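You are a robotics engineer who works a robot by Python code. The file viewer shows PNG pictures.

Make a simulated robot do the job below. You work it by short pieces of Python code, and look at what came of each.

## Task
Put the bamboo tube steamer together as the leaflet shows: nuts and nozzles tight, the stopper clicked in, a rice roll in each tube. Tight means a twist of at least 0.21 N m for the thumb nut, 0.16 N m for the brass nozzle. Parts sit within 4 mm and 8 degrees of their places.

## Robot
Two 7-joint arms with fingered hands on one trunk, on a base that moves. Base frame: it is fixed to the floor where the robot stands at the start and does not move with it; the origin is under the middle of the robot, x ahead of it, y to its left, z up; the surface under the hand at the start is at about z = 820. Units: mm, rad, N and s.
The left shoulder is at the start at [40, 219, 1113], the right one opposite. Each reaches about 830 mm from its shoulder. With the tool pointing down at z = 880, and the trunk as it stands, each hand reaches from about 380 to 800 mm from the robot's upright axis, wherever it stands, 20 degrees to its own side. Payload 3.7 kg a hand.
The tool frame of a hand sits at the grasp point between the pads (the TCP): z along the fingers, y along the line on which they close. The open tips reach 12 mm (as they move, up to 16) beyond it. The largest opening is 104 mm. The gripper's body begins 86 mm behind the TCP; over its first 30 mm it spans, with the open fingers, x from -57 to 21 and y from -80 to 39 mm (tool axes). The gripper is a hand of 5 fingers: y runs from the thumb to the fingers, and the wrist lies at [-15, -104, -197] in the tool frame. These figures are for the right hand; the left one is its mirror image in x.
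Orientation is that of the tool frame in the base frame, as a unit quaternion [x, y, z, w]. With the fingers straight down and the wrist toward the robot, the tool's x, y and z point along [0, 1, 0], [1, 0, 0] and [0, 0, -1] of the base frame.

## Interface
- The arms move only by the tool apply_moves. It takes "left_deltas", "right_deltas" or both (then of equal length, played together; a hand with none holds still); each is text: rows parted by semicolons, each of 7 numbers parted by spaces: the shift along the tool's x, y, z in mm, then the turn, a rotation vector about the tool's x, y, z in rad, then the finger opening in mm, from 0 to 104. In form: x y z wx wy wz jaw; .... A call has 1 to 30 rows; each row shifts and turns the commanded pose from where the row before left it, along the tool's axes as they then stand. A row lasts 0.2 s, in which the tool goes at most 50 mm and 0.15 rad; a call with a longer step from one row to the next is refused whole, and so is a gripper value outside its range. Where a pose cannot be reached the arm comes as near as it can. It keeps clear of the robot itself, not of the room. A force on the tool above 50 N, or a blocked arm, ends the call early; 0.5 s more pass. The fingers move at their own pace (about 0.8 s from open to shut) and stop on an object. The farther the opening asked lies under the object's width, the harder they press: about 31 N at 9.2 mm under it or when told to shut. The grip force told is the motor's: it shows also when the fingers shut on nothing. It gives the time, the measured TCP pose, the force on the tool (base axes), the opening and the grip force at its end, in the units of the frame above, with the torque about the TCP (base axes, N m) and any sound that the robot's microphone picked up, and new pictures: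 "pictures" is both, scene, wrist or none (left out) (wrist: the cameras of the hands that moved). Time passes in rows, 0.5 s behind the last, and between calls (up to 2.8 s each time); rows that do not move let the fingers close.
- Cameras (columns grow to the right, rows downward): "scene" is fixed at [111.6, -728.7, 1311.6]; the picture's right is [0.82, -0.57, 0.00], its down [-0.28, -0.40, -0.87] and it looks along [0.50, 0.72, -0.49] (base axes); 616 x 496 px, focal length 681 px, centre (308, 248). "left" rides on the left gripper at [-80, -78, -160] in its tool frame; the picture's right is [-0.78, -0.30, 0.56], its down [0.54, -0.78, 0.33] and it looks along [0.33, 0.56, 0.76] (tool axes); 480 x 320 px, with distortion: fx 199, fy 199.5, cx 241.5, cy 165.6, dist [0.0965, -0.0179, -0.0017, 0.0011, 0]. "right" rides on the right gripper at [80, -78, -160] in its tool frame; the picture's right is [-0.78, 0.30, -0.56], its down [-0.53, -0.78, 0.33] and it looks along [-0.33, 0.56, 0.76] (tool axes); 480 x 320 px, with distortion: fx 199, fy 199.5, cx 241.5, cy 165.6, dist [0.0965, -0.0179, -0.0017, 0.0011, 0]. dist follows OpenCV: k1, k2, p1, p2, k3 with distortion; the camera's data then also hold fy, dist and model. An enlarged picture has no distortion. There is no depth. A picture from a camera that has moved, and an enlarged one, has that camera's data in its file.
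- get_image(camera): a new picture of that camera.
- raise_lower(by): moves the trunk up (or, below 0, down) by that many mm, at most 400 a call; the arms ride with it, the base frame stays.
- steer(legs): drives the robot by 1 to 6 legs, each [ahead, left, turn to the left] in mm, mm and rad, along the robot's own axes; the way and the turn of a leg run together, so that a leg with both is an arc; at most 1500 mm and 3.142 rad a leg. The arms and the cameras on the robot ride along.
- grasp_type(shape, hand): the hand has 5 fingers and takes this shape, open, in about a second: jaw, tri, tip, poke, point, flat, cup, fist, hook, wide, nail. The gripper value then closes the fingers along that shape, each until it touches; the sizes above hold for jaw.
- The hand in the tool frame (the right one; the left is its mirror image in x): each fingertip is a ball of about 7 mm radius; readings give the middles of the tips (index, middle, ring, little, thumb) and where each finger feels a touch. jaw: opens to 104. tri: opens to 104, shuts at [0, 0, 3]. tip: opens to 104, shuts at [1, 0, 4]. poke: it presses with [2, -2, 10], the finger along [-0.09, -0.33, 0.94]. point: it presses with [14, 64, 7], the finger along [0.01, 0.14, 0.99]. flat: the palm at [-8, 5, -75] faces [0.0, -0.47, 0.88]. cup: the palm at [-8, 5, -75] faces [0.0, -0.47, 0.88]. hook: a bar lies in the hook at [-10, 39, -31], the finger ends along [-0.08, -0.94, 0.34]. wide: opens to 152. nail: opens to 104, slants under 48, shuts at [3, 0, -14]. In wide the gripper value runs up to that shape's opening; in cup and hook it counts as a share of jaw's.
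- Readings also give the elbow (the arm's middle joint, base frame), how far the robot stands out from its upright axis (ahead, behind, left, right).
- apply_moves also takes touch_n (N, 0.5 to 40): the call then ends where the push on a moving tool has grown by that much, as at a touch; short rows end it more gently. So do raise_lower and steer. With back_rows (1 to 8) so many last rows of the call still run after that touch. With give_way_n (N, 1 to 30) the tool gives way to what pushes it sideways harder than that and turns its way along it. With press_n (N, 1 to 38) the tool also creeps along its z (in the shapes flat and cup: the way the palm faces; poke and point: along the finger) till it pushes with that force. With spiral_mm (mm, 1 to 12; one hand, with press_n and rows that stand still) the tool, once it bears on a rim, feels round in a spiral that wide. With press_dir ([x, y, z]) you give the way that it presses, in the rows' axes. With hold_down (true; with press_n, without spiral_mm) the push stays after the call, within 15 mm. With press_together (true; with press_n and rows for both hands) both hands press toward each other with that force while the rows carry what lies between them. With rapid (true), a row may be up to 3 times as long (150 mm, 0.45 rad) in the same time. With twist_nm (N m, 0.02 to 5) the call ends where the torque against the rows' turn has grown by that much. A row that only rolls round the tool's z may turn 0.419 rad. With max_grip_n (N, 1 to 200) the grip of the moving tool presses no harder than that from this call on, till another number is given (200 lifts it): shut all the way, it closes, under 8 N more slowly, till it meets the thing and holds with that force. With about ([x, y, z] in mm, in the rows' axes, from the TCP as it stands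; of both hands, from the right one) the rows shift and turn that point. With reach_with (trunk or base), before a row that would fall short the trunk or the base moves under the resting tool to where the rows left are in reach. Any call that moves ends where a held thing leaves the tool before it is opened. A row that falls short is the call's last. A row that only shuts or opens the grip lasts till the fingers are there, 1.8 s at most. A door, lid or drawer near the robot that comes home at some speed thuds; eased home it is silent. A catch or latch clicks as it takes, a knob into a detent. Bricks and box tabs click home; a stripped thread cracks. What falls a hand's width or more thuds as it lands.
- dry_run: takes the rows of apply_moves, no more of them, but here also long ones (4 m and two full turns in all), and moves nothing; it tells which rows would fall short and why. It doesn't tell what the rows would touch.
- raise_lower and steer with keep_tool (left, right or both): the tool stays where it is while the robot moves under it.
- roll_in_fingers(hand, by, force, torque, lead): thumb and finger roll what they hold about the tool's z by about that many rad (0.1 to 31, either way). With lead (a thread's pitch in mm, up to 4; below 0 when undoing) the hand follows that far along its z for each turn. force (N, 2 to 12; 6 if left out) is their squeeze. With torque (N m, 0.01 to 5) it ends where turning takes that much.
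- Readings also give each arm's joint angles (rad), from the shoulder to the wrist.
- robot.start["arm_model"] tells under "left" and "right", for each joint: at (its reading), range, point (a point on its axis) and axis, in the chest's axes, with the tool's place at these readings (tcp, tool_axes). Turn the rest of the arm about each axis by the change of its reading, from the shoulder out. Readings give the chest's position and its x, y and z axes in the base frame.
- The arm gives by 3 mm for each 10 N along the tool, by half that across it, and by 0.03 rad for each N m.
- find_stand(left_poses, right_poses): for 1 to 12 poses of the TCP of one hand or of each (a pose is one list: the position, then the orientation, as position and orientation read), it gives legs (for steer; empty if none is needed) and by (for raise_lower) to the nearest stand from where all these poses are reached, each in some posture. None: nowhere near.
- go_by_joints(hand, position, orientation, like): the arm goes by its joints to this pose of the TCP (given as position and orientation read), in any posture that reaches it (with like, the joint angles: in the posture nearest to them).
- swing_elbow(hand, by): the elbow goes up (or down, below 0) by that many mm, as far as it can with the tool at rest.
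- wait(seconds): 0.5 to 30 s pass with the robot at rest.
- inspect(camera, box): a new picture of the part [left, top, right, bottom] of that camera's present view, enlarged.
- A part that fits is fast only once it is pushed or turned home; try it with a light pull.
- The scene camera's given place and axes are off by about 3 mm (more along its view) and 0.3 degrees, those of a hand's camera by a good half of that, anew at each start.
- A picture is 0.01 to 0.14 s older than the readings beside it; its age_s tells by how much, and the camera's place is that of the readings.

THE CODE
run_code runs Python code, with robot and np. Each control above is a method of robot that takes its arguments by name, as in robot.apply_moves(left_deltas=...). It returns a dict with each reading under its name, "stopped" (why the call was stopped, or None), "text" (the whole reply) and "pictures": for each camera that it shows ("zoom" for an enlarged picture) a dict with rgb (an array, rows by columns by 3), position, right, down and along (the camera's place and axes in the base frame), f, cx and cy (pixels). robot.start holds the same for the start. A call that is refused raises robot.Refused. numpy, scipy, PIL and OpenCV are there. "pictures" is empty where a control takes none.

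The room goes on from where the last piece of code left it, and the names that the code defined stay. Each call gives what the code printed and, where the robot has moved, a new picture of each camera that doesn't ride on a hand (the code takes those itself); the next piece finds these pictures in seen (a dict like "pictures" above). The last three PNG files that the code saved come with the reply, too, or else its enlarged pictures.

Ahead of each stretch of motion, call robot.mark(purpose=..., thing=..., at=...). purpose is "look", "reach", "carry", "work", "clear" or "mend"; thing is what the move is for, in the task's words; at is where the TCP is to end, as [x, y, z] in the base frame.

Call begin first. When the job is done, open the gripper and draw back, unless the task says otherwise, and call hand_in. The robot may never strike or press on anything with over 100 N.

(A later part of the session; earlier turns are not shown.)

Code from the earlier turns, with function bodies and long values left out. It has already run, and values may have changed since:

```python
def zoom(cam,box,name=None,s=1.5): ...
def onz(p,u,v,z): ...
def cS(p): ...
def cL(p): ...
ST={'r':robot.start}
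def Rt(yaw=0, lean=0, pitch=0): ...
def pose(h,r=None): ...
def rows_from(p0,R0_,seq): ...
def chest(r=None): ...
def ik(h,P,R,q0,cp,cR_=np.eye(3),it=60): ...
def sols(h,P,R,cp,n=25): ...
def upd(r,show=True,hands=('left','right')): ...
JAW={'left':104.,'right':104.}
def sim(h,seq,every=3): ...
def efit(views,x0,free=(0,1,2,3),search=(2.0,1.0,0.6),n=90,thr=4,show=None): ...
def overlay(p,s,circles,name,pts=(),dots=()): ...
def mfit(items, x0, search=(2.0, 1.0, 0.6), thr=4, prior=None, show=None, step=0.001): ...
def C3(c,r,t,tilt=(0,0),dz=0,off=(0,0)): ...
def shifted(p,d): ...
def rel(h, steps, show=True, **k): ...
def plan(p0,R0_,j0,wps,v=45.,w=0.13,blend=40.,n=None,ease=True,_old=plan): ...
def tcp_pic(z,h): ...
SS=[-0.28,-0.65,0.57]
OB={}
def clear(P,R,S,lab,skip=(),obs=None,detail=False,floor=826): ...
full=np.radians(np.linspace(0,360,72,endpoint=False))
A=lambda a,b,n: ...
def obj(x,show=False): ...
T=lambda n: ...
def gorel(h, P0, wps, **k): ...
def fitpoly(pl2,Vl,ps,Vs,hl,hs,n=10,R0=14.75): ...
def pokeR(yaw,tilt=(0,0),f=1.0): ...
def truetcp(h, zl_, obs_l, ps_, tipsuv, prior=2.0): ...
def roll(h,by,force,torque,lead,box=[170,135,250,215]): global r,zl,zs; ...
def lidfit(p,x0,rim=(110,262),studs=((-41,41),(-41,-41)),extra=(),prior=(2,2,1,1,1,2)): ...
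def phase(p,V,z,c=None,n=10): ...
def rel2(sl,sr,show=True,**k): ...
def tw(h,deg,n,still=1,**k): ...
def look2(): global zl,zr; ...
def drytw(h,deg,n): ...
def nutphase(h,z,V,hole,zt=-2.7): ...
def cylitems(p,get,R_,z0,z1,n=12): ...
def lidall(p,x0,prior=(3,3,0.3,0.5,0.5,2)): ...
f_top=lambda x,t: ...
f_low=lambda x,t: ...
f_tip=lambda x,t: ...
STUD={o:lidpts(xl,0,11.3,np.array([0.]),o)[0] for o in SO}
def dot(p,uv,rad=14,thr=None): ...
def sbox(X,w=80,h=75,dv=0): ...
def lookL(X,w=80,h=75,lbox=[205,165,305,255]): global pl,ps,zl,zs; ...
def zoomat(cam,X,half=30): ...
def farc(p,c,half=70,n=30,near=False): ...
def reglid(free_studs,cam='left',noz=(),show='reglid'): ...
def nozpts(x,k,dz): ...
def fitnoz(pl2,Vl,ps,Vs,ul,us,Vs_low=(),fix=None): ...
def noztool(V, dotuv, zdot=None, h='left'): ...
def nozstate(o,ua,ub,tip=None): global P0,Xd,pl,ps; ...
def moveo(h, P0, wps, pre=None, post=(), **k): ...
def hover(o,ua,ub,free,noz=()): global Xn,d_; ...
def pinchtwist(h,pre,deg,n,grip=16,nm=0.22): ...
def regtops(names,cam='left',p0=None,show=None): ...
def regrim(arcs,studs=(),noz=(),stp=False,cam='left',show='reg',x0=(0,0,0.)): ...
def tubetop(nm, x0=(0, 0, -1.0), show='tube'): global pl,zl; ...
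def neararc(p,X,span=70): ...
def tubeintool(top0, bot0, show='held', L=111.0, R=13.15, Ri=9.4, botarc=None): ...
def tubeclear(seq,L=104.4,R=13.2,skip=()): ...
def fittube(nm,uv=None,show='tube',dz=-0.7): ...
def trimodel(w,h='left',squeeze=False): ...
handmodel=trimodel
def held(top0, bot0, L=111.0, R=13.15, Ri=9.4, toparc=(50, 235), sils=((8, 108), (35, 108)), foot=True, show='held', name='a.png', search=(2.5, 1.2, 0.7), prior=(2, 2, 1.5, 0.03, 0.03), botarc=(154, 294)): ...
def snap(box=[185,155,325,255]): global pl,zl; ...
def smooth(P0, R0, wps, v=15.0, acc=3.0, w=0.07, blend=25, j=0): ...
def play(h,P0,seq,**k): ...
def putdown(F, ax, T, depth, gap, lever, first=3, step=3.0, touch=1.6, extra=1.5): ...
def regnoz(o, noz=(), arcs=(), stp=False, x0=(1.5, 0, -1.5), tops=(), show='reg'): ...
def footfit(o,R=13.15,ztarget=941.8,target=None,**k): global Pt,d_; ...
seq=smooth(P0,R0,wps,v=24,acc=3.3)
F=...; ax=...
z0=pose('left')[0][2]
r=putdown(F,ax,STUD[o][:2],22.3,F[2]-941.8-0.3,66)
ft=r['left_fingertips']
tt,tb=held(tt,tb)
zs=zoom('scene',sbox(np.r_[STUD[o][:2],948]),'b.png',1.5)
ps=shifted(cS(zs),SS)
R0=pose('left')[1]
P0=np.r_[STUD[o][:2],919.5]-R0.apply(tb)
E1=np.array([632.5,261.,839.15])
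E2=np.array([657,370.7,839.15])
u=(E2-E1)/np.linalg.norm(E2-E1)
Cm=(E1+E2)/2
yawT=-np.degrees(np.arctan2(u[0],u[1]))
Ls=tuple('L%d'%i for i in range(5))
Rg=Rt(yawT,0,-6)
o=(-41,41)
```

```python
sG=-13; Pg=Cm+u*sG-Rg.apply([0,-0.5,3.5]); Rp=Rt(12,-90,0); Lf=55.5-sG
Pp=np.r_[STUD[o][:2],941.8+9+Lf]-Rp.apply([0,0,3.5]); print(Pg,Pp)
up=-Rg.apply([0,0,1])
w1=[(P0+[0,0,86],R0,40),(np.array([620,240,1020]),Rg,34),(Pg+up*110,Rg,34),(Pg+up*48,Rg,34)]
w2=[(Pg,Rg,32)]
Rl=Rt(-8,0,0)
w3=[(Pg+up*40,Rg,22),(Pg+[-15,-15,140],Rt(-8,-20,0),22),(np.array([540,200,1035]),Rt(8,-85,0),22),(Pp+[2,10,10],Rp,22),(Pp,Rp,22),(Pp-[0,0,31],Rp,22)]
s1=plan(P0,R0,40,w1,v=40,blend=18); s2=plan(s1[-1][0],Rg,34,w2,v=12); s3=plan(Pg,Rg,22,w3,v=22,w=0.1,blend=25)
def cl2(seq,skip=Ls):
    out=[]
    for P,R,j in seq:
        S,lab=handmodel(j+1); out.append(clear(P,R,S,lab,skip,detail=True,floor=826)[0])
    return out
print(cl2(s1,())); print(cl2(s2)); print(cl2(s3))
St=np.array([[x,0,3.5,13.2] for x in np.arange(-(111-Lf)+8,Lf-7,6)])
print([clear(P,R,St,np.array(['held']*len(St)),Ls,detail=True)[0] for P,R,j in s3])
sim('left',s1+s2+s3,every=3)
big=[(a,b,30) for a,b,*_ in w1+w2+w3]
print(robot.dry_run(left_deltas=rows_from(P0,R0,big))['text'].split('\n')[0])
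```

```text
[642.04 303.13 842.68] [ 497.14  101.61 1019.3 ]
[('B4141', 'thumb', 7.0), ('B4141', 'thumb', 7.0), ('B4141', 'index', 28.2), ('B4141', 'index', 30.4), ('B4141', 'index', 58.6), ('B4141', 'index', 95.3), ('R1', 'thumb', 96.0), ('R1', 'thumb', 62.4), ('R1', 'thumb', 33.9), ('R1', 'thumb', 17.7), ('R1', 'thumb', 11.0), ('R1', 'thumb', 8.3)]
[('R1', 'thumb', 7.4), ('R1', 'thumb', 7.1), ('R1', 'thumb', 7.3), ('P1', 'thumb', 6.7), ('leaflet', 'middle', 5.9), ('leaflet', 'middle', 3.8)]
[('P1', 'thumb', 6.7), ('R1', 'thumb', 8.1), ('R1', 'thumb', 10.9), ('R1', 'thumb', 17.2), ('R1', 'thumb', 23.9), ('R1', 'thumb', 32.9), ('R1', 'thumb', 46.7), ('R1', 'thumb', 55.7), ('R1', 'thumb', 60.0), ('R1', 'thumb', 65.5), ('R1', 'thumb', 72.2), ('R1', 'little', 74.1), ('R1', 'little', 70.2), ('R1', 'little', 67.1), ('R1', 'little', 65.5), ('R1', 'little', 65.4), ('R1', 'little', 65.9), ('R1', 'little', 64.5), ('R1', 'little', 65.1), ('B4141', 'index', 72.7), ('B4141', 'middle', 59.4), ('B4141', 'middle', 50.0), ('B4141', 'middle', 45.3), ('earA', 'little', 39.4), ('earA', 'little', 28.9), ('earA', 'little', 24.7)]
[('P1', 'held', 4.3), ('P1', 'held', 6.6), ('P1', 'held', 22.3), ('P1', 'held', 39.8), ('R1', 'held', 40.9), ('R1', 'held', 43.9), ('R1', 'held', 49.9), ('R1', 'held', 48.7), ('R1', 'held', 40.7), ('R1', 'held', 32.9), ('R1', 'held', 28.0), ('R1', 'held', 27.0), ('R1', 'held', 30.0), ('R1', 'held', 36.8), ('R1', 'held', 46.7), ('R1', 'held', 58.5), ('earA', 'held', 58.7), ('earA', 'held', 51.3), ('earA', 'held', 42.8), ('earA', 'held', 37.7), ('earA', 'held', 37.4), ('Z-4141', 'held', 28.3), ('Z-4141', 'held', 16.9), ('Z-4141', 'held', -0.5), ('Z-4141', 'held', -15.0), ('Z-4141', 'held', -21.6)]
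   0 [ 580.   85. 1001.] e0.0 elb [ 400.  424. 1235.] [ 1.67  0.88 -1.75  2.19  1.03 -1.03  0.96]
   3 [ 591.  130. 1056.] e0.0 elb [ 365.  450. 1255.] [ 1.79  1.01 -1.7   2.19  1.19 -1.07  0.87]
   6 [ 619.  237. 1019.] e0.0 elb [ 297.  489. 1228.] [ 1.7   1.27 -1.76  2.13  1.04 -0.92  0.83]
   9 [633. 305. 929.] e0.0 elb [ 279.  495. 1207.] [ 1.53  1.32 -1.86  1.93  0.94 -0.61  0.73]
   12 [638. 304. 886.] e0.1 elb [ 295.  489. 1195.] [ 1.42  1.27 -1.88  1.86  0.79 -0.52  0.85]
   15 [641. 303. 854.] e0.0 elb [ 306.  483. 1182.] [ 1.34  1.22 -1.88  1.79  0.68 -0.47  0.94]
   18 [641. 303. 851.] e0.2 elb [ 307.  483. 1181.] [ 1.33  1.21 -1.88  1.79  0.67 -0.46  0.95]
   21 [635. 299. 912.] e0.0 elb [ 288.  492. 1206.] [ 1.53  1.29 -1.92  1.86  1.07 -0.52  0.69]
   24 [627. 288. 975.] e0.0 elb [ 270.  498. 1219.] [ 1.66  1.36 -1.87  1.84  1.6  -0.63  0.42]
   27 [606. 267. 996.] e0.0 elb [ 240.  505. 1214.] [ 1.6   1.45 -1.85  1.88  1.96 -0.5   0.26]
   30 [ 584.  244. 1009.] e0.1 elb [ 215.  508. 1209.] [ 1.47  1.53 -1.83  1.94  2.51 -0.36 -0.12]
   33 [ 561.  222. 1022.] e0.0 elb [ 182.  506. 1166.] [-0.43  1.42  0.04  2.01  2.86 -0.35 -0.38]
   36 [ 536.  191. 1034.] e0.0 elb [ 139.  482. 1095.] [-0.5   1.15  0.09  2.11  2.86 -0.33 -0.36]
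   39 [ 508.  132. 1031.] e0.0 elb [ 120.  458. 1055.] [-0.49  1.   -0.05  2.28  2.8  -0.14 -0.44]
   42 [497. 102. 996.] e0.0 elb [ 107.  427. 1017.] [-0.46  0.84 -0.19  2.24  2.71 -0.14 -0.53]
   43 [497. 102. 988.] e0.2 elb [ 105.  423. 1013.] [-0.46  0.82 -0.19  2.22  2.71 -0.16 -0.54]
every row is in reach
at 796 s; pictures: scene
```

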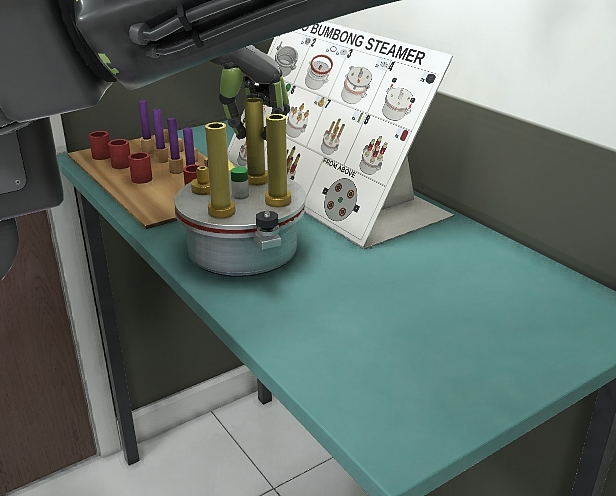

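```python
cp,cr=chest()
def simq(h,q,seq,every=4,show=True):
    Q=[]
    for i,(P,R,j) in enumerate(seq):
        q,e,pts=ik(h,P,R,q,cp,cr); Q.append(q)
        if show and (i%every==0 or i==len(seq)-1): print('  ',i,P.round(),'e%.1f'%e,'elb',pts[3].round(),q)
    Q=np.array(Q); return Q
so=sols('left',Pg,Rg,cp,n=60); seen_z=[]
for q,el,mg in so:
    if el[1]>200 and mg>0.1 and all(abs(el[2]-z)>35 or abs(q[4]-q5)>1.5 for z,q5 in seen_z):
        seen_z.append((el[2],q[4])); Q=simq('left',q,s3,show=False)
        print('elbow',el.round(),q,'max step',np.abs(np.diff(Q,axis=0)).max().round(2),'min|q6|',np.abs(Q[:,5]).min().round(2),'end',Q[-1])
```

```text
elbow [278. 230. 916.] [ 0.25  0.09  0.42  1.77  0.42 -1.41 -0.59] max step 0.15 min|q6| 1.44 end [-0.2  -0.4   0.62  2.22  1.34 -1.47  0.24]
elbow [240. 367. 957.] [ 0.14  0.58 -0.01  1.77  0.69 -1.12 -0.11] max step 0.08 min|q6| 1.15 end [-0.31 -0.24  0.47  2.22  1.42 -1.26  0.28]
elbow [ 246.  439. 1027.] [ 0.22  0.91 -0.37  1.77  0.79 -0.88  0.21] max step 0.1 min|q6| 0.59 end [-0.48  0.35  0.11  2.22  1.7  -0.61  0.29]
elbow [ 248.  445. 1035.] [ 0.25  0.95 -0.42  1.77 -2.35  0.85 -2.9 ] max step 0.11 min|q6| 0.48 end [-0.49  0.43  0.06  2.22 -1.38  0.52 -2.88]
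elbow [ 257.  461. 1064.] [ 0.35  1.04 -0.61  1.77  0.8  -0.76  0.36] max step 0.14 min|q6| 0.13 end [-0.48  0.71 -0.11  2.22  2.17 -0.24 -0.05]
elbow [ 272.  475. 1103.] [ 0.58  1.15 -0.95  1.77  0.79 -0.65  0.54] max step 0.63 min|q6| 0.09 end [-0.46  0.82 -0.19  2.22  2.71 -0.16 -0.54]
elbow [ 295.  482. 1151.] [ 1.02  1.21 -1.52  1.77 -2.42  0.51 -2.35] max step 0.75 min|q6| 0.15 end [-0.49  0.6  -0.04  2.22 -1.2   0.34 -3.  ]
elbow [ 297.  482. 1153.] [ 1.05  1.21 -1.56  1.77  0.71 -0.51  0.81] max step 1.34 min|q6| 0.09 end [-0.46  0.82 -0.19  2.22  2.71 -0.16 -0.54]
elbow [ 329.  474. 1205.] [ 1.57  1.14 -2.22  1.77  0.49 -0.38  1.24] max step 1.35 min|q6| 0.08 end [ 1.44  1.14 -2.54  2.22  1.63  1.01  0.93]
at 796 s; pictures: none, as the robot has not moved
```

```python
robot.mark(purpose='mend',thing='bamboo tube',at=Pg.round(1).tolist())
w1=[(P0+[0,0,86],R0,40),(np.array([620,240,1025]),Rg,34),(Pg+up*125,Rg,34)]
r=moveo('left',P0,w1,pre=40,v=40,blend=18); P0=w1[-1][0]
r=robot.swing_elbow(hand='left',by=float(1035-r['left_elbow'][2])); upd(r,hands=('left',))
zl=zoom('left',[240,185,360,290],'a.png',2); pl=cL(zl)
```

```text
left p [627.8 304.9 966.5] yaw -12.6 z [ 0.1  -0.02 -0.99] F [0.2, -0.5, 0.3] T [0.01, -0.01, 0.0] w 34.6 g 0.1 elb [262.5, 499.8, 1209.6] q [1.573, 1.372, -1.787, 1.997, 1.047, -0.714, 0.648]
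  * left joints allow a turn about the tool's z of : [3.316, -2.443]
  t 800.0 chest [145.1, -23.9, 1216.1]
left p [627.9 304.9 966.5] yaw -12.6 z [ 0.1  -0.02 -0.99] F [0.2, 0.4, 0.9] T [-0.01, 0.01, -0.01] w 34.6 g 0.0 elb [254.2, 449.6, 1038.2] q [0.291, 0.944, -0.119, 1.995, 0.913, -1.255, 0.222]
  t 802.8 chest [144.3, -24.0, 1216.2]
at 803 s; pictures: scene, a.png
```

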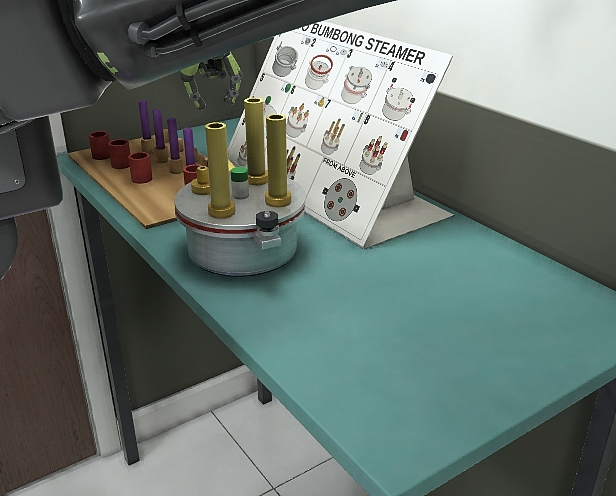

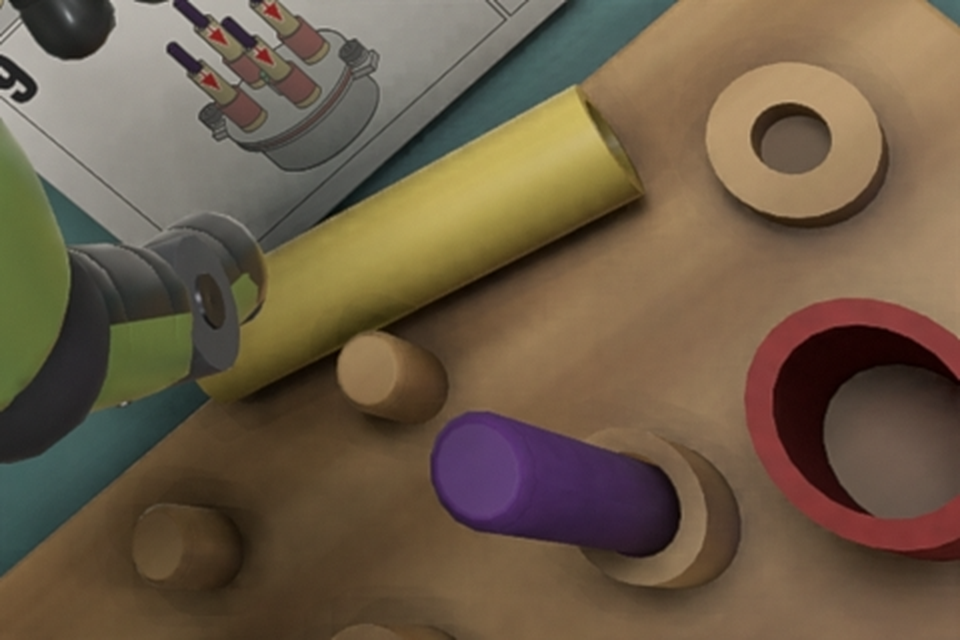

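```python
def regboard(names,x0=(1,0,-1.),show='reg'):
    it=[]
    for n in names:
        x,y,rr,z_=OB[n]; p=zoomat('left',[x,y,z_],30)
        if p is None: continue
        for q in {'S':(18.5,14.5),'R':(5.9,),'W':(16,),'H':(13.05,)}[n[0]]:
            it.append(((lambda d,p=p:shifted(p,d)),lambda d,t,q=q,X=np.array([x,y,z_]):C3(X,q,t,(0,0),0),full[::2] if n[0]!='H' else neararc(p,np.array([x,y,z_]),80)))
    return mfit(it,list(x0),search=(3,1.5,.7),prior=(2,2,2),show=show)
d_=regboard(['S1','R1','R2','H1']); plc=shifted(pl,d_); P0=tcp_pic(zl,'left')+d_; print(P0)
def lyax(x): 
    a=np.array([np.sin(np.radians(x[3])),np.cos(np.radians(x[3])),x[4]]); a/=np.linalg.norm(a); e1=np.cross(a,[0,0,1]); e1/=np.linalg.norm(e1); return a,e1,np.cross(e1,a)
def lycir(x,t,r,s): a,e1,e2=lyax(x); return x[:3]+a*s+r*(np.outer(np.cos(t),e1)+np.outer(np.sin(t),e2))
def lyline(x,t,sg,C,R=13.15):
    a=lyax(x)[0]; d=x[:3]-C; d=d-a*(d@a); D=np.linalg.norm(d); d/=D; n=np.cross(a,d)*sg; k=R/D; return x[:3]+R*(n*np.sqrt(1-k*k)-d*k)+np.outer(t,a)
it=[(plc,lambda x,t,sg=sg:lyline(x,t,sg,plc['position']),np.linspace(4,s1_,24)) for sg,s1_ in((1,85),(-1,85))]+[(plc,lambda x,t:lycir(x,t,13.15,0),A(20,200,30))]
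xL=mfit(it,[*E1,12.6,0],search=(3,1.5,.7),prior=(3,3,0.3,3,0.01),show='lying')
overlay(plc,2,[(*OB['P1'][:2],853,7.2),(*OB['R1'][:2],926.6,5.9)],'a.png',dots=[f(xL,t) for _,f,t in it]+[lycir(xL,full,13.15,111)])
print('peg top',onz(plc,368/2,370/2,853))
```

```text
reg [ 0.73  0.06 -1.06] [(36, 0.09), (35, 0.32), (21, 0.28), (20, 0.25), (25, 0.36)]
[629.41 306.41 964.77]
lying [630.32 260.97 842.24  11.64   0.02] [(24, 0.03), (23, 0.04), (27, 0.08)]
peg top [620.69 331.62 853.  ]
at 803 s; pictures: a.png
```

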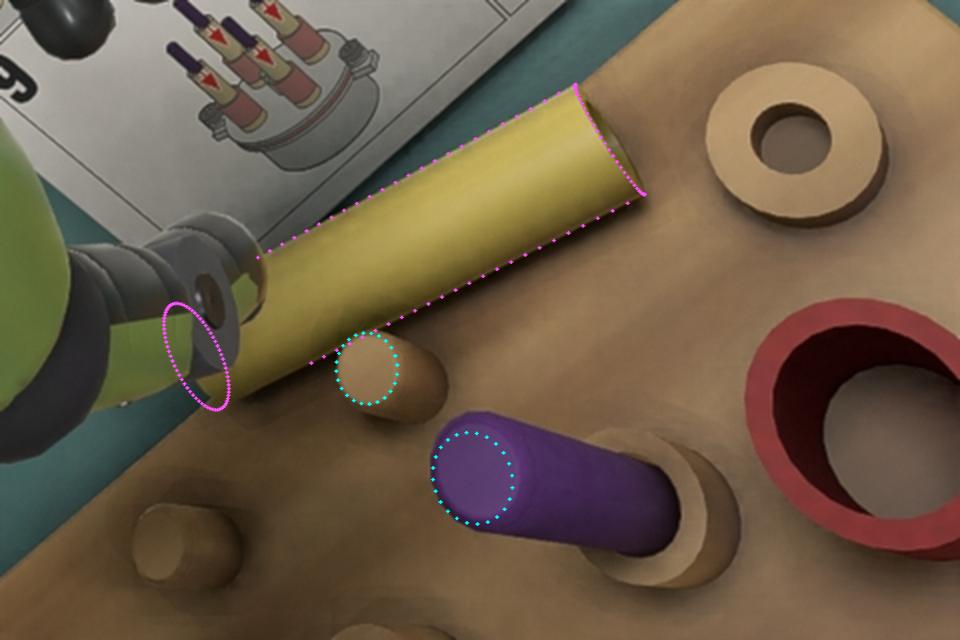

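```python
f5=lambda y:np.array([y[0],y[1],839.15,y[2],0.])
it=[(plc,lambda y,t,sg=sg:lyline(f5(y),t,sg,plc['position']),np.linspace(4,80,24)) for sg in(1,-1)]+[(plc,lambda y,t:lycir(f5(y),t,13.15,0),A(20,200,30))]
y=mfit(it,[632,261,12.6],search=(2,1,.7),prior=(3,3,3),show='lying'); xL=f5(y); u=lyax(xL)[0]; E1=xL[:3]; E2=E1+111*u; Cm=(E1+E2)/2; yawT=-y[2]; print(E1,E2)
overlay(plc,2,[],'a.png',dots=[f(y,t) for _,f,t in it]+[lycir(xL,full,13.15,111)])
zs=zoom('scene',sbox(Cm,70,66)); ps=shifted(cS(zs),SS)
overlay(ps,1.5,[],'b.png',dots=[lyline(xL,np.linspace(0,111,40),sg,ps['position']) for sg in(1,-1)]+[lycir(xL,full,13.15,111),lycir(xL,full,13.15,0)])
OB['P1']=(620.7,331.6,8.6,853)
Rg=Rt(yawT,0,-6); Pg=Cm+u*sG-Rg.apply([0,-0.5,3.5]); up=-Rg.apply([0,0,1]); S,lab=handmodel(32); print(Pg,clear(Pg,Rg,S,lab,Ls,detail=True))
```

```text
lying [631.42 260.97  12.25] [(24, 0.21), (24, 0.19), (28, 0.13)]
[631.42 260.97 839.15] [654.97 369.45 839.15]
[640.57 302.48 842.68] [('floor', 'thumb', 5.4), ('leaflet', 'middle', 5.4), ('P1', 'thumb', 7.5), ('R1', 'thumb', 8.1)]
at 803 s; pictures: a.png, b.png
```

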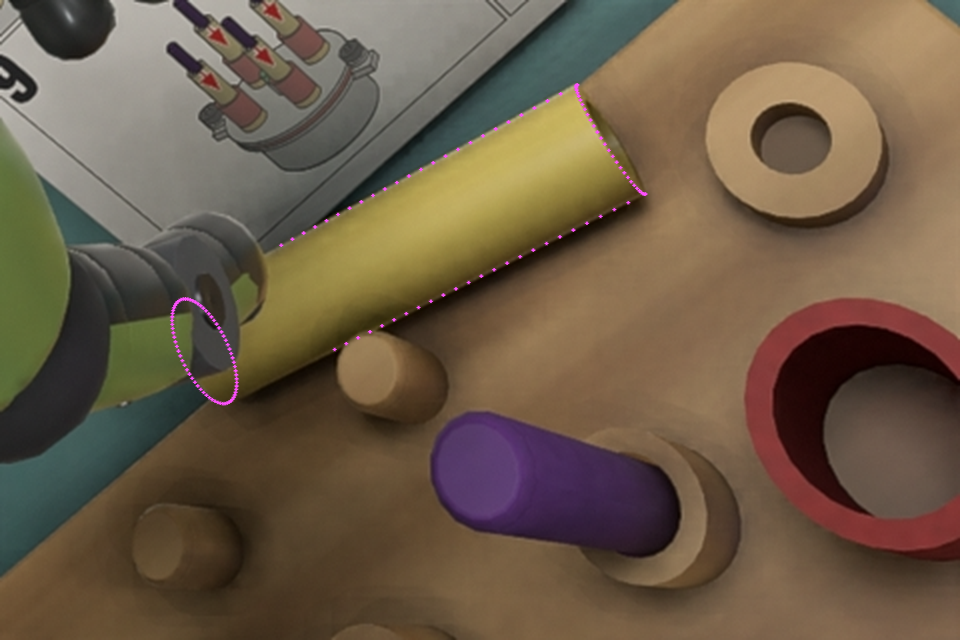

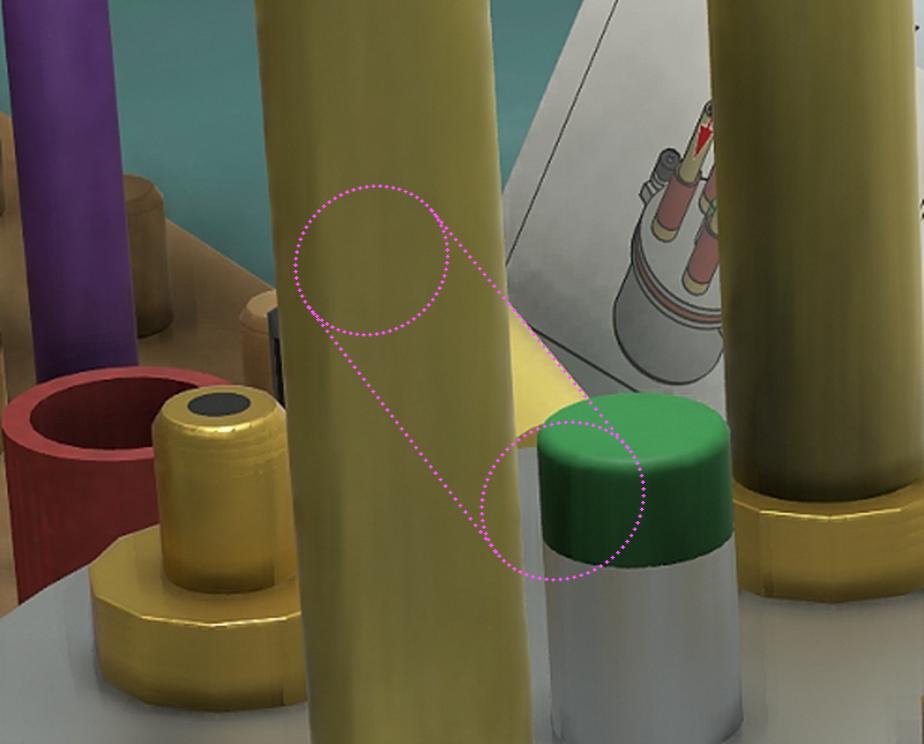

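```python
JAW['left']=34
r=moveo('left',P0,[(Pg+up*95+[0.5,0,0],Rg,34),(Pg+up*1.0,Rg,34)],v=12,blend=15,touch_n=2.2); print(r['left_fingertips'])
zl=zoom('left',[195,150,325,255],'a.png',2); pl=cL(zl)
```

```text
left p [637.  302.3 845.1] yaw -12.4 z [ 0.1  -0.02 -0.99] F [0.3, 0.3, 1.0] T [0.01, 0.0, 0.02] w 34.6 g 0.2 elb [239.1, 420.0, 1001.0] q [0.162, 0.81, -0.223, 1.801, 0.744, -0.979, 0.129]
  * left joints allow a turn about the tool's z of : [3.142, -3.84]
  t 808.1 chest [144.2, -24.0, 1216.1]
[[-8.7, 24.1, 4.5], [9.0, 23.4, 3.9], [25.0, -6.6, -55.6], [35.8, -8.1, -61.5], [-0.4, -25.3, 3.4]]
at 808 s; pictures: scene, a.png
```

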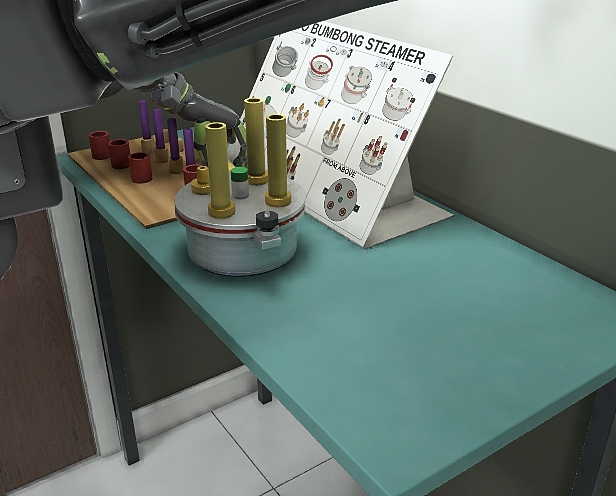

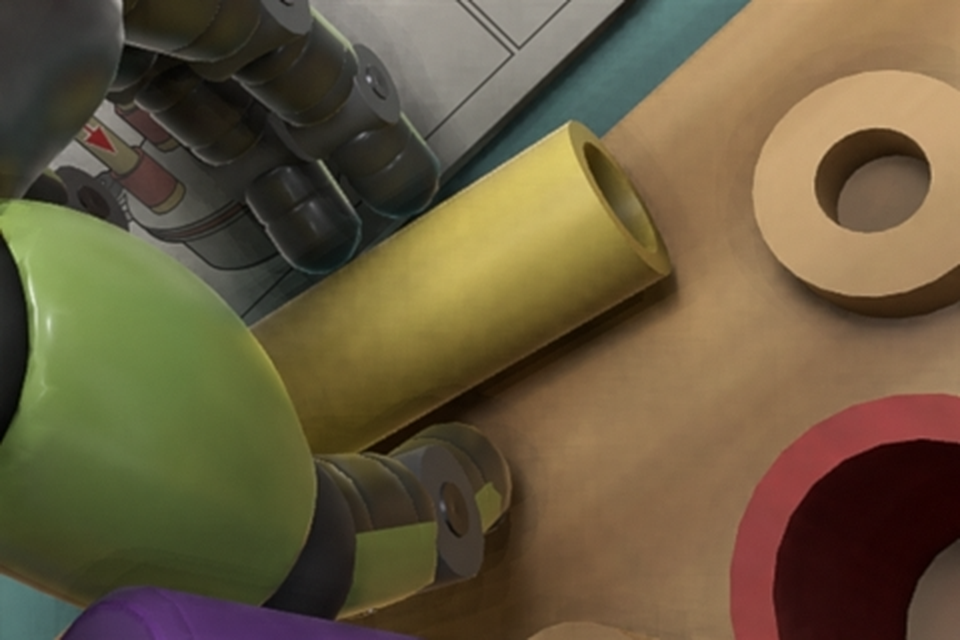

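```python
import inspect as _i
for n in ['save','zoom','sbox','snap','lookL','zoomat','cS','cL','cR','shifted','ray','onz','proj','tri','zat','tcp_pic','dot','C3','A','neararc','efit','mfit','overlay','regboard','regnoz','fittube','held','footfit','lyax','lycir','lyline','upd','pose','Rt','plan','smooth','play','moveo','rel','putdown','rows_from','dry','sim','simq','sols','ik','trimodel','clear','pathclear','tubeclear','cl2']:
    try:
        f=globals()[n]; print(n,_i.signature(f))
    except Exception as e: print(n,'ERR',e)
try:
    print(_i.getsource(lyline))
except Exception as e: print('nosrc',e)
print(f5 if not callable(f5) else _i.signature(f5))
print(list(OB.keys()))
r=robot.get_image(camera='left'); 
from PIL import Image
Image.fromarray(r['pictures']['left']['rgb']).resize((960,640),Image.LANCZOS).save('a.png')
r=robot.get_image(camera='scene'); Image.fromarray(r['pictures']['scene']['rgb']).resize((1232,992),Image.LANCZOS).save('b.png')
Image.fromarray(zl['rgb']).save('c.png'); print(zl['rgb'].shape)
```

```text
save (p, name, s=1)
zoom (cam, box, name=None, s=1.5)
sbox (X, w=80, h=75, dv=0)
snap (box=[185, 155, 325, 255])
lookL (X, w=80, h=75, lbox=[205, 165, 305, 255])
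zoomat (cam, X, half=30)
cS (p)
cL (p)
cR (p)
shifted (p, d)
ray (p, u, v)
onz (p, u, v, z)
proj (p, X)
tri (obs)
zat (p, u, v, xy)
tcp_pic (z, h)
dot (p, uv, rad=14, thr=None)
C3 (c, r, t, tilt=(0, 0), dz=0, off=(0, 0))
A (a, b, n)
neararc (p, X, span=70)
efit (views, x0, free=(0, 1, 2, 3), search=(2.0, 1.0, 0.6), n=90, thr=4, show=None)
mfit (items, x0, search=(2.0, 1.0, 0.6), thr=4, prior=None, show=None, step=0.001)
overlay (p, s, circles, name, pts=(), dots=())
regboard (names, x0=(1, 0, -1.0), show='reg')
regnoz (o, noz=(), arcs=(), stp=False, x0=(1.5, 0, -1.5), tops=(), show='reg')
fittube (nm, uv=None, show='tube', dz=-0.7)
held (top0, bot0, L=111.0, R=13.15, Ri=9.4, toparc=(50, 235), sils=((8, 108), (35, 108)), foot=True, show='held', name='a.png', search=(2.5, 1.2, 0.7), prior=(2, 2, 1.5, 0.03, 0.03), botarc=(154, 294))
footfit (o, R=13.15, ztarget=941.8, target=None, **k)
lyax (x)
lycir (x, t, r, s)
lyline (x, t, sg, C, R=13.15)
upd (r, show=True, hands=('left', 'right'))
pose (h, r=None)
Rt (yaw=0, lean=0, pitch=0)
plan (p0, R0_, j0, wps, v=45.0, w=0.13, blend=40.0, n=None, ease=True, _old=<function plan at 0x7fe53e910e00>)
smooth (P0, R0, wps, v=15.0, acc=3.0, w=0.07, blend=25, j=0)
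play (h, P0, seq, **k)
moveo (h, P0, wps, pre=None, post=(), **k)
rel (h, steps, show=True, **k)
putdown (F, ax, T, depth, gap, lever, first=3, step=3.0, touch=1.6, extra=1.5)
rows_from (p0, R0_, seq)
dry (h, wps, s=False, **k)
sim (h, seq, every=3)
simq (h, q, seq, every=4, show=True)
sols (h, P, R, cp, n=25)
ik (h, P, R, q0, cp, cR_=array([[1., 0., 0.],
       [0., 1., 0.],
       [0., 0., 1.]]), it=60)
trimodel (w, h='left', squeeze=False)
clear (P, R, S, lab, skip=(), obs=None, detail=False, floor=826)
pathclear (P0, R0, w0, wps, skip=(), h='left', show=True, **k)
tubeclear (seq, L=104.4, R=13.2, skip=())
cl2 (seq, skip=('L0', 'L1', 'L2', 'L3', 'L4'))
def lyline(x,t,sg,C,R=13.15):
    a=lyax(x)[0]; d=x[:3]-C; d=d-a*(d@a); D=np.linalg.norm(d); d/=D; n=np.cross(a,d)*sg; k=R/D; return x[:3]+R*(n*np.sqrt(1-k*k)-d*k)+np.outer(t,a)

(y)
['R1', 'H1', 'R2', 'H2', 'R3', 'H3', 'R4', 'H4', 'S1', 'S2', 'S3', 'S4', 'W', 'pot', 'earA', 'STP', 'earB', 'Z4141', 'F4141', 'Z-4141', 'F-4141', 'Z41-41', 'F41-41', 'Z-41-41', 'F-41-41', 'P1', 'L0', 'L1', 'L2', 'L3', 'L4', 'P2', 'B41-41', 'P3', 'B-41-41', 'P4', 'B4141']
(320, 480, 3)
at 808 s; pictures: a.png, b.png, c.png
```

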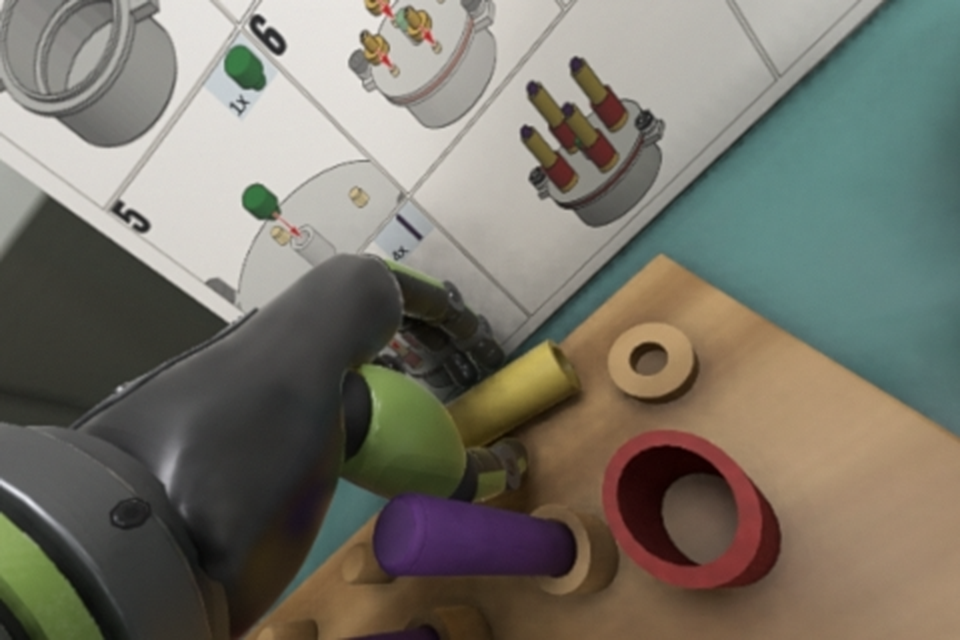

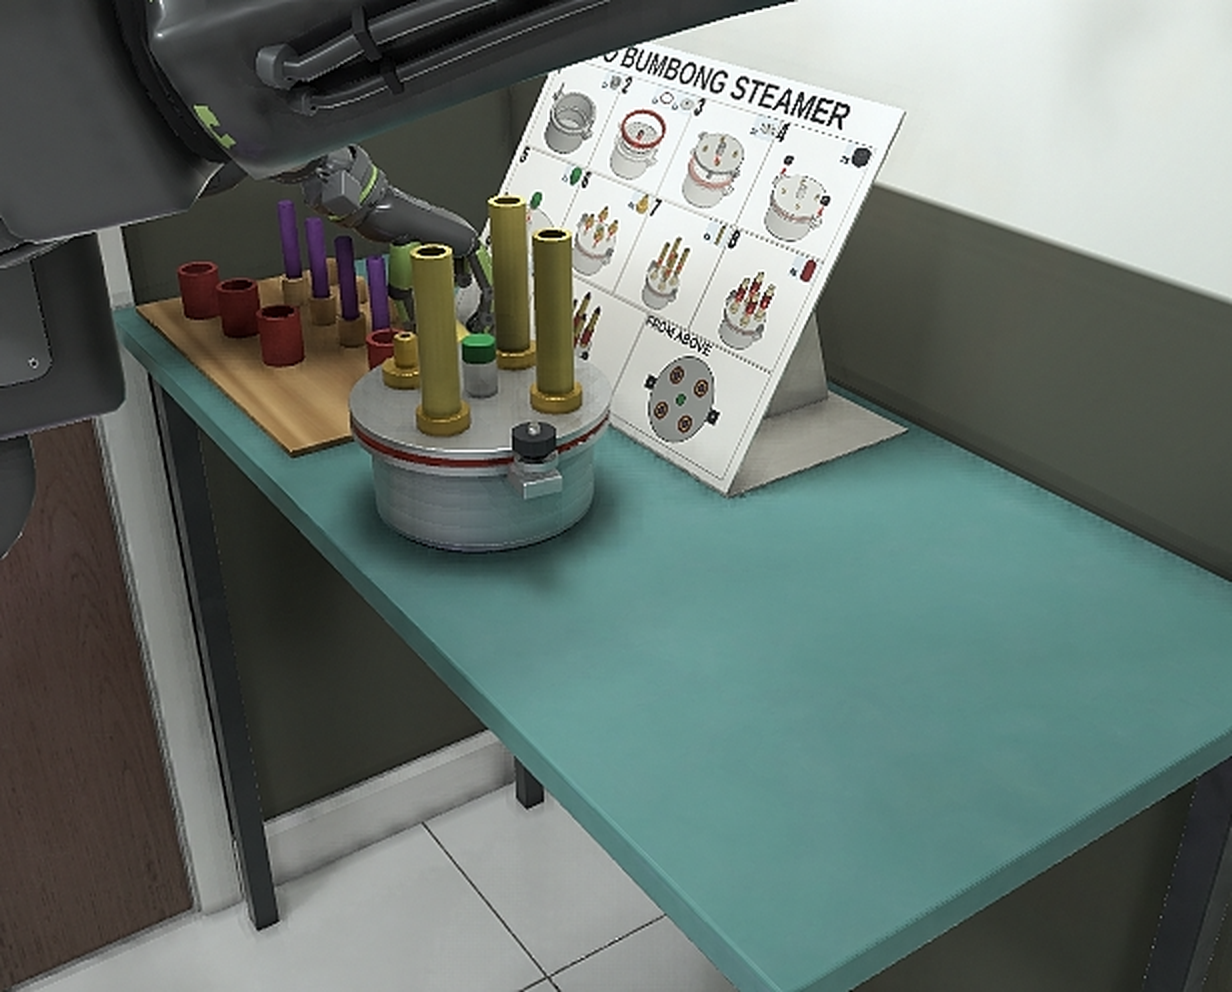

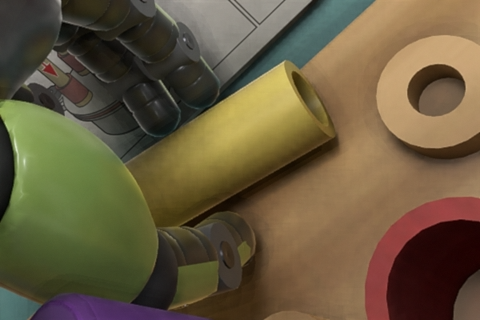

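```python
snap([195,150,325,255])
d0=regboard(['S1','W','R1'],x0=(1.5,1.5,-1.7))
Pt=tcp_pic(zl,'left')+d0; print('true tcp',Pt.round(2),'reading',pose('left')[0])
plc=shifted(pl,d0); Cc=plc['position']
it=[(plc,lambda y,t:lycir(f5(y),t,13.15,0),A(-60,200,40)),(plc,lambda y,t:lycir(f5(y),t,9.4,0),full[::2]),(plc,lambda y,t:lyline(f5(y),t,1,Cc),np.linspace(5,45,16)),(plc,lambda y,t:lyline(f5(y),t,-1,Cc),np.linspace(5,45,16))]
y=mfit(it,[xL[0],xL[1],xL[3]],search=(2.5,1.2,.6),prior=(3,3,5),show='lying')
overlay(plc,2,[],'a.png',dots=[f(y,t) for _,f,t in it])
x5=f5(y); a=lyax(x5)[0]; Rm=pose('left')[1]
E1t=Rm.inv().apply(x5[:3]-Pt); at=Rm.inv().apply(a); print('E1 tool',E1t.round(2),'axis',at.round(3)); 
for xx in (-8.3,0,8.7): print(xx,(E1t+at*(xx-E1t[0])/at[0]).round(2))
print(ST['r']['left_fingertips'])
```

```text
reg [-0.1   0.99  0.27] [(18, 0.13), (31, 0.15), (36, 0.09), (19, 0.19)]
true tcp [639.33 302.42 844.38] reading [637.  302.3 845.1]
lying [631.84 260.85  12.01] [(39, 0.03), (36, 0.04), (16, 0.1), (16, 0.3)]
E1 tool [-42.22   1.03   5.25] axis [ 1.   -0.01  0.  ]
-8.3 [-8.3   0.82  5.33]
0 [0.   0.77 5.34]
8.7 [8.7  0.72 5.36]
[[-8.7, 24.1, 4.5], [9.0, 23.4, 3.9], [25.0, -6.6, -55.6], [35.8, -8.1, -61.5], [-0.4, -25.3, 3.4]]
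at 808 s; pictures: a.png
```

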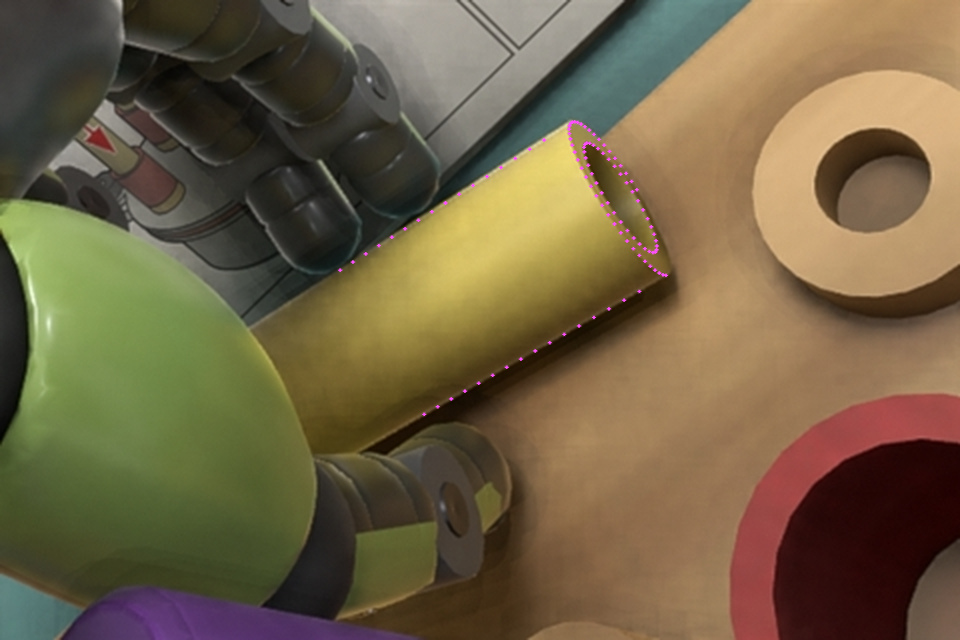

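```python
robot.mark(purpose='mend',thing='bamboo tube',at=[640.6,302.3,842.7])
Rm=pose('left')[1]
r=rel('left',[(Rm.apply([0,1.2,1.7]),None,34),((0,0,0),None,0)],max_grip_n=3.0)
print(r['left_fingertips'])
snap([195,150,325,255])
Pp_=tcp_pic(zl,'left'); Rm=pose('left')[1]
def lyheld(x0,box=None,name='a.png',sil=(5,45)):
    # tube held across the fingers: end centre (tool) and axis slopes
    Pq=tcp_pic(zl,'left'); Rm=pose('left')[1]; Cc=Rm.inv().apply(pl['position']-Pq)
    def ax(x):
        a=np.array([1,x[3],x[4]]); a/=np.linalg.norm(a); e1=np.cross([0,0,1],a); e1/=np.linalg.norm(e1); return a,e1,np.cross(a,e1)
    def cir(x,t,r,s=0):
        a,e1,e2=ax(x); return Rm.apply(x[:3]+a*s+r*(np.outer(np.cos(t),e1)+np.outer(np.sin(t),e2)))+Pq
    def line(x,t,sg,R=13.15):
        a=ax(x)[0]; d=x[:3]-Cc; d=d-a*(d@a); D=np.linalg.norm(d); d/=D; n=np.cross(a,d)*sg; k=R/D
        return Rm.apply(x[:3]+R*(n*np.sqrt(1-k*k)-d*k)+np.outer(t,a))+Pq
    it=[(pl,lambda x,t:cir(x,t,13.15),full[::2]),(pl,lambda x,t:cir(x,t,9.4),full[::2]),(pl,lambda x,t:line(x,t,1),np.linspace(*sil,16)),(pl,lambda x,t:line(x,t,-1),np.linspace(*sil,16))]
    x=mfit(it,x0,search=(2.5,1.2,.6),prior=(2,2,2,.03,.03),show='lyheld'); a=ax(x)[0]
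    print('end',x[:3].round(2),'at tips',(x[:3]-a*x[0]/a[0]).round(2),'foot',(x[:3]+a*111).round(2))
    overlay(pl,2,[],name,dots=[f(x,t) for _,f,t in it]); return x,x[:3]+a*111
xh,fo=lyheld([-42.2,-0.4,3.7,-0.007,0.0])
```

```text
left p [640.1 302.2 844.4] yaw -12.4 z [ 0.1  -0.02 -0.99] F [0.5, -0.2, 0.9] T [0.02, -0.01, -0.02] w 23.5 g 2.8 elb [237.6, 419.2, 1000.1] q [0.166, 0.808, -0.225, 1.794, 0.744, -0.976, 0.126]
  * left_touch : [[-9.3, 13.3, 4.2], [8.3, 13.2, 5.4], None, None, [-0.1, -13.3, 2.2]]
  * left joints allow a turn about the tool's z of : [3.142, -3.84]
  t 809.6 chest [144.2, -24.0, 1216.1]
[[-8.7, 18.4, 3.5], [8.3, 18.1, 4.1], [24.9, -6.4, -60.5], [35.9, -7.5, -66.0], [-0.1, -18.7, 3.9]]
lyheld [-43.43  -0.7    1.28  -0.01  -0.  ] [(33, 0.03), (34, 0.03), (13, 0.01), (16, 0.05)]
end [-43.43  -0.7    1.28] at tips [ 0.   -1.33  1.26] foot [67.55 -2.32  1.21]
at 810 s; pictures: scene, a.png
```

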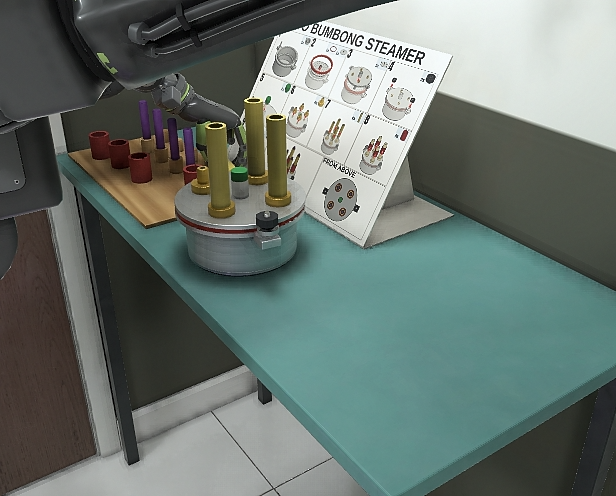

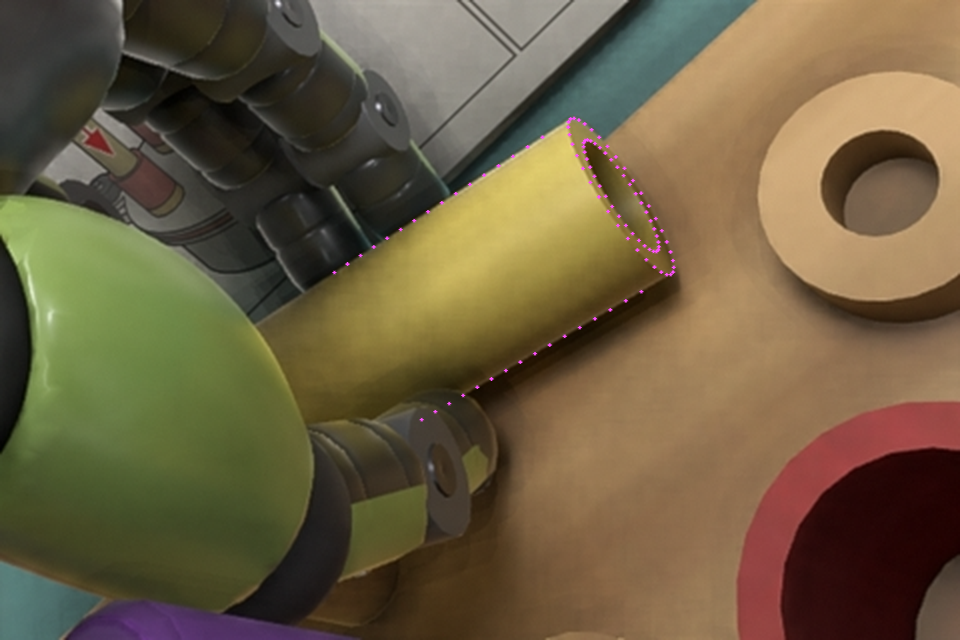

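```python
robot.mark(purpose='mend',thing='bamboo tube',at=[637,303,884])
P0=np.array([640.6,302.4,842.7]); Rm=pose('left')[1]
seq=smooth(P0,Rm,[(P0+np.array([-2.5,0.5,42]),Rm,0)],v=12,acc=2.5,j=0)
print(len(seq),cl2([(P,R,24) for P,R,j in seq]))
r=play('left',P0,seq); print(r.get('left_touch'))
snap([195,150,325,255]); xh2,fo=lyheld(xh)
```

```text
9 [('floor', 'thumb', 6.8), ('P1', 'thumb', 7.3), ('P1', 'thumb', 7.6), ('R1', 'thumb', 7.8), ('R1', 'thumb', 7.2), ('R1', 'thumb', 7.8), ('R1', 'thumb', 8.5), ('R1', 'thumb', 9.0), ('R1', 'thumb', 9.1)]
left p [636.3 302.7 885.5] yaw -12.4 z [ 0.1  -0.02 -0.99] F [0.0, -0.3, -0.5] T [0.0, -0.03, 0.01] w 23.6 g 3.0 elb [242.2, 432.9, 1012.2] q [0.197, 0.859, -0.192, 1.88, 0.787, -1.072, 0.169]
  * left_touch : [[-9.0, 13.3, 3.6], [8.3, 12.5, 5.0], None, None, [0.0, -12.8, 1.9]]
  * left joints allow a turn about the tool's z of : [3.142, -4.014]
  t 811.8 chest [144.2, -23.9, 1216.1]
tips [-6.9, 17.9, 2.7] [8.3, 18.1, 4.1] [-0.1, -18.7, 3.9]
[[-9.0, 13.3, 3.6], [8.3, 12.5, 5.0], None, None, [0.0, -12.8, 1.9]]
lyheld [-42.89   0.17   2.36  -0.01   0.02] [(33, 0.04), (33, 0.03), (14, 0.1), (16, 0.05)]
end [-42.89   0.17   2.36] at tips [ 0.   -0.34  3.36] foot [68.07 -1.14  4.94]
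at 812 s; pictures: scene, a.png
```

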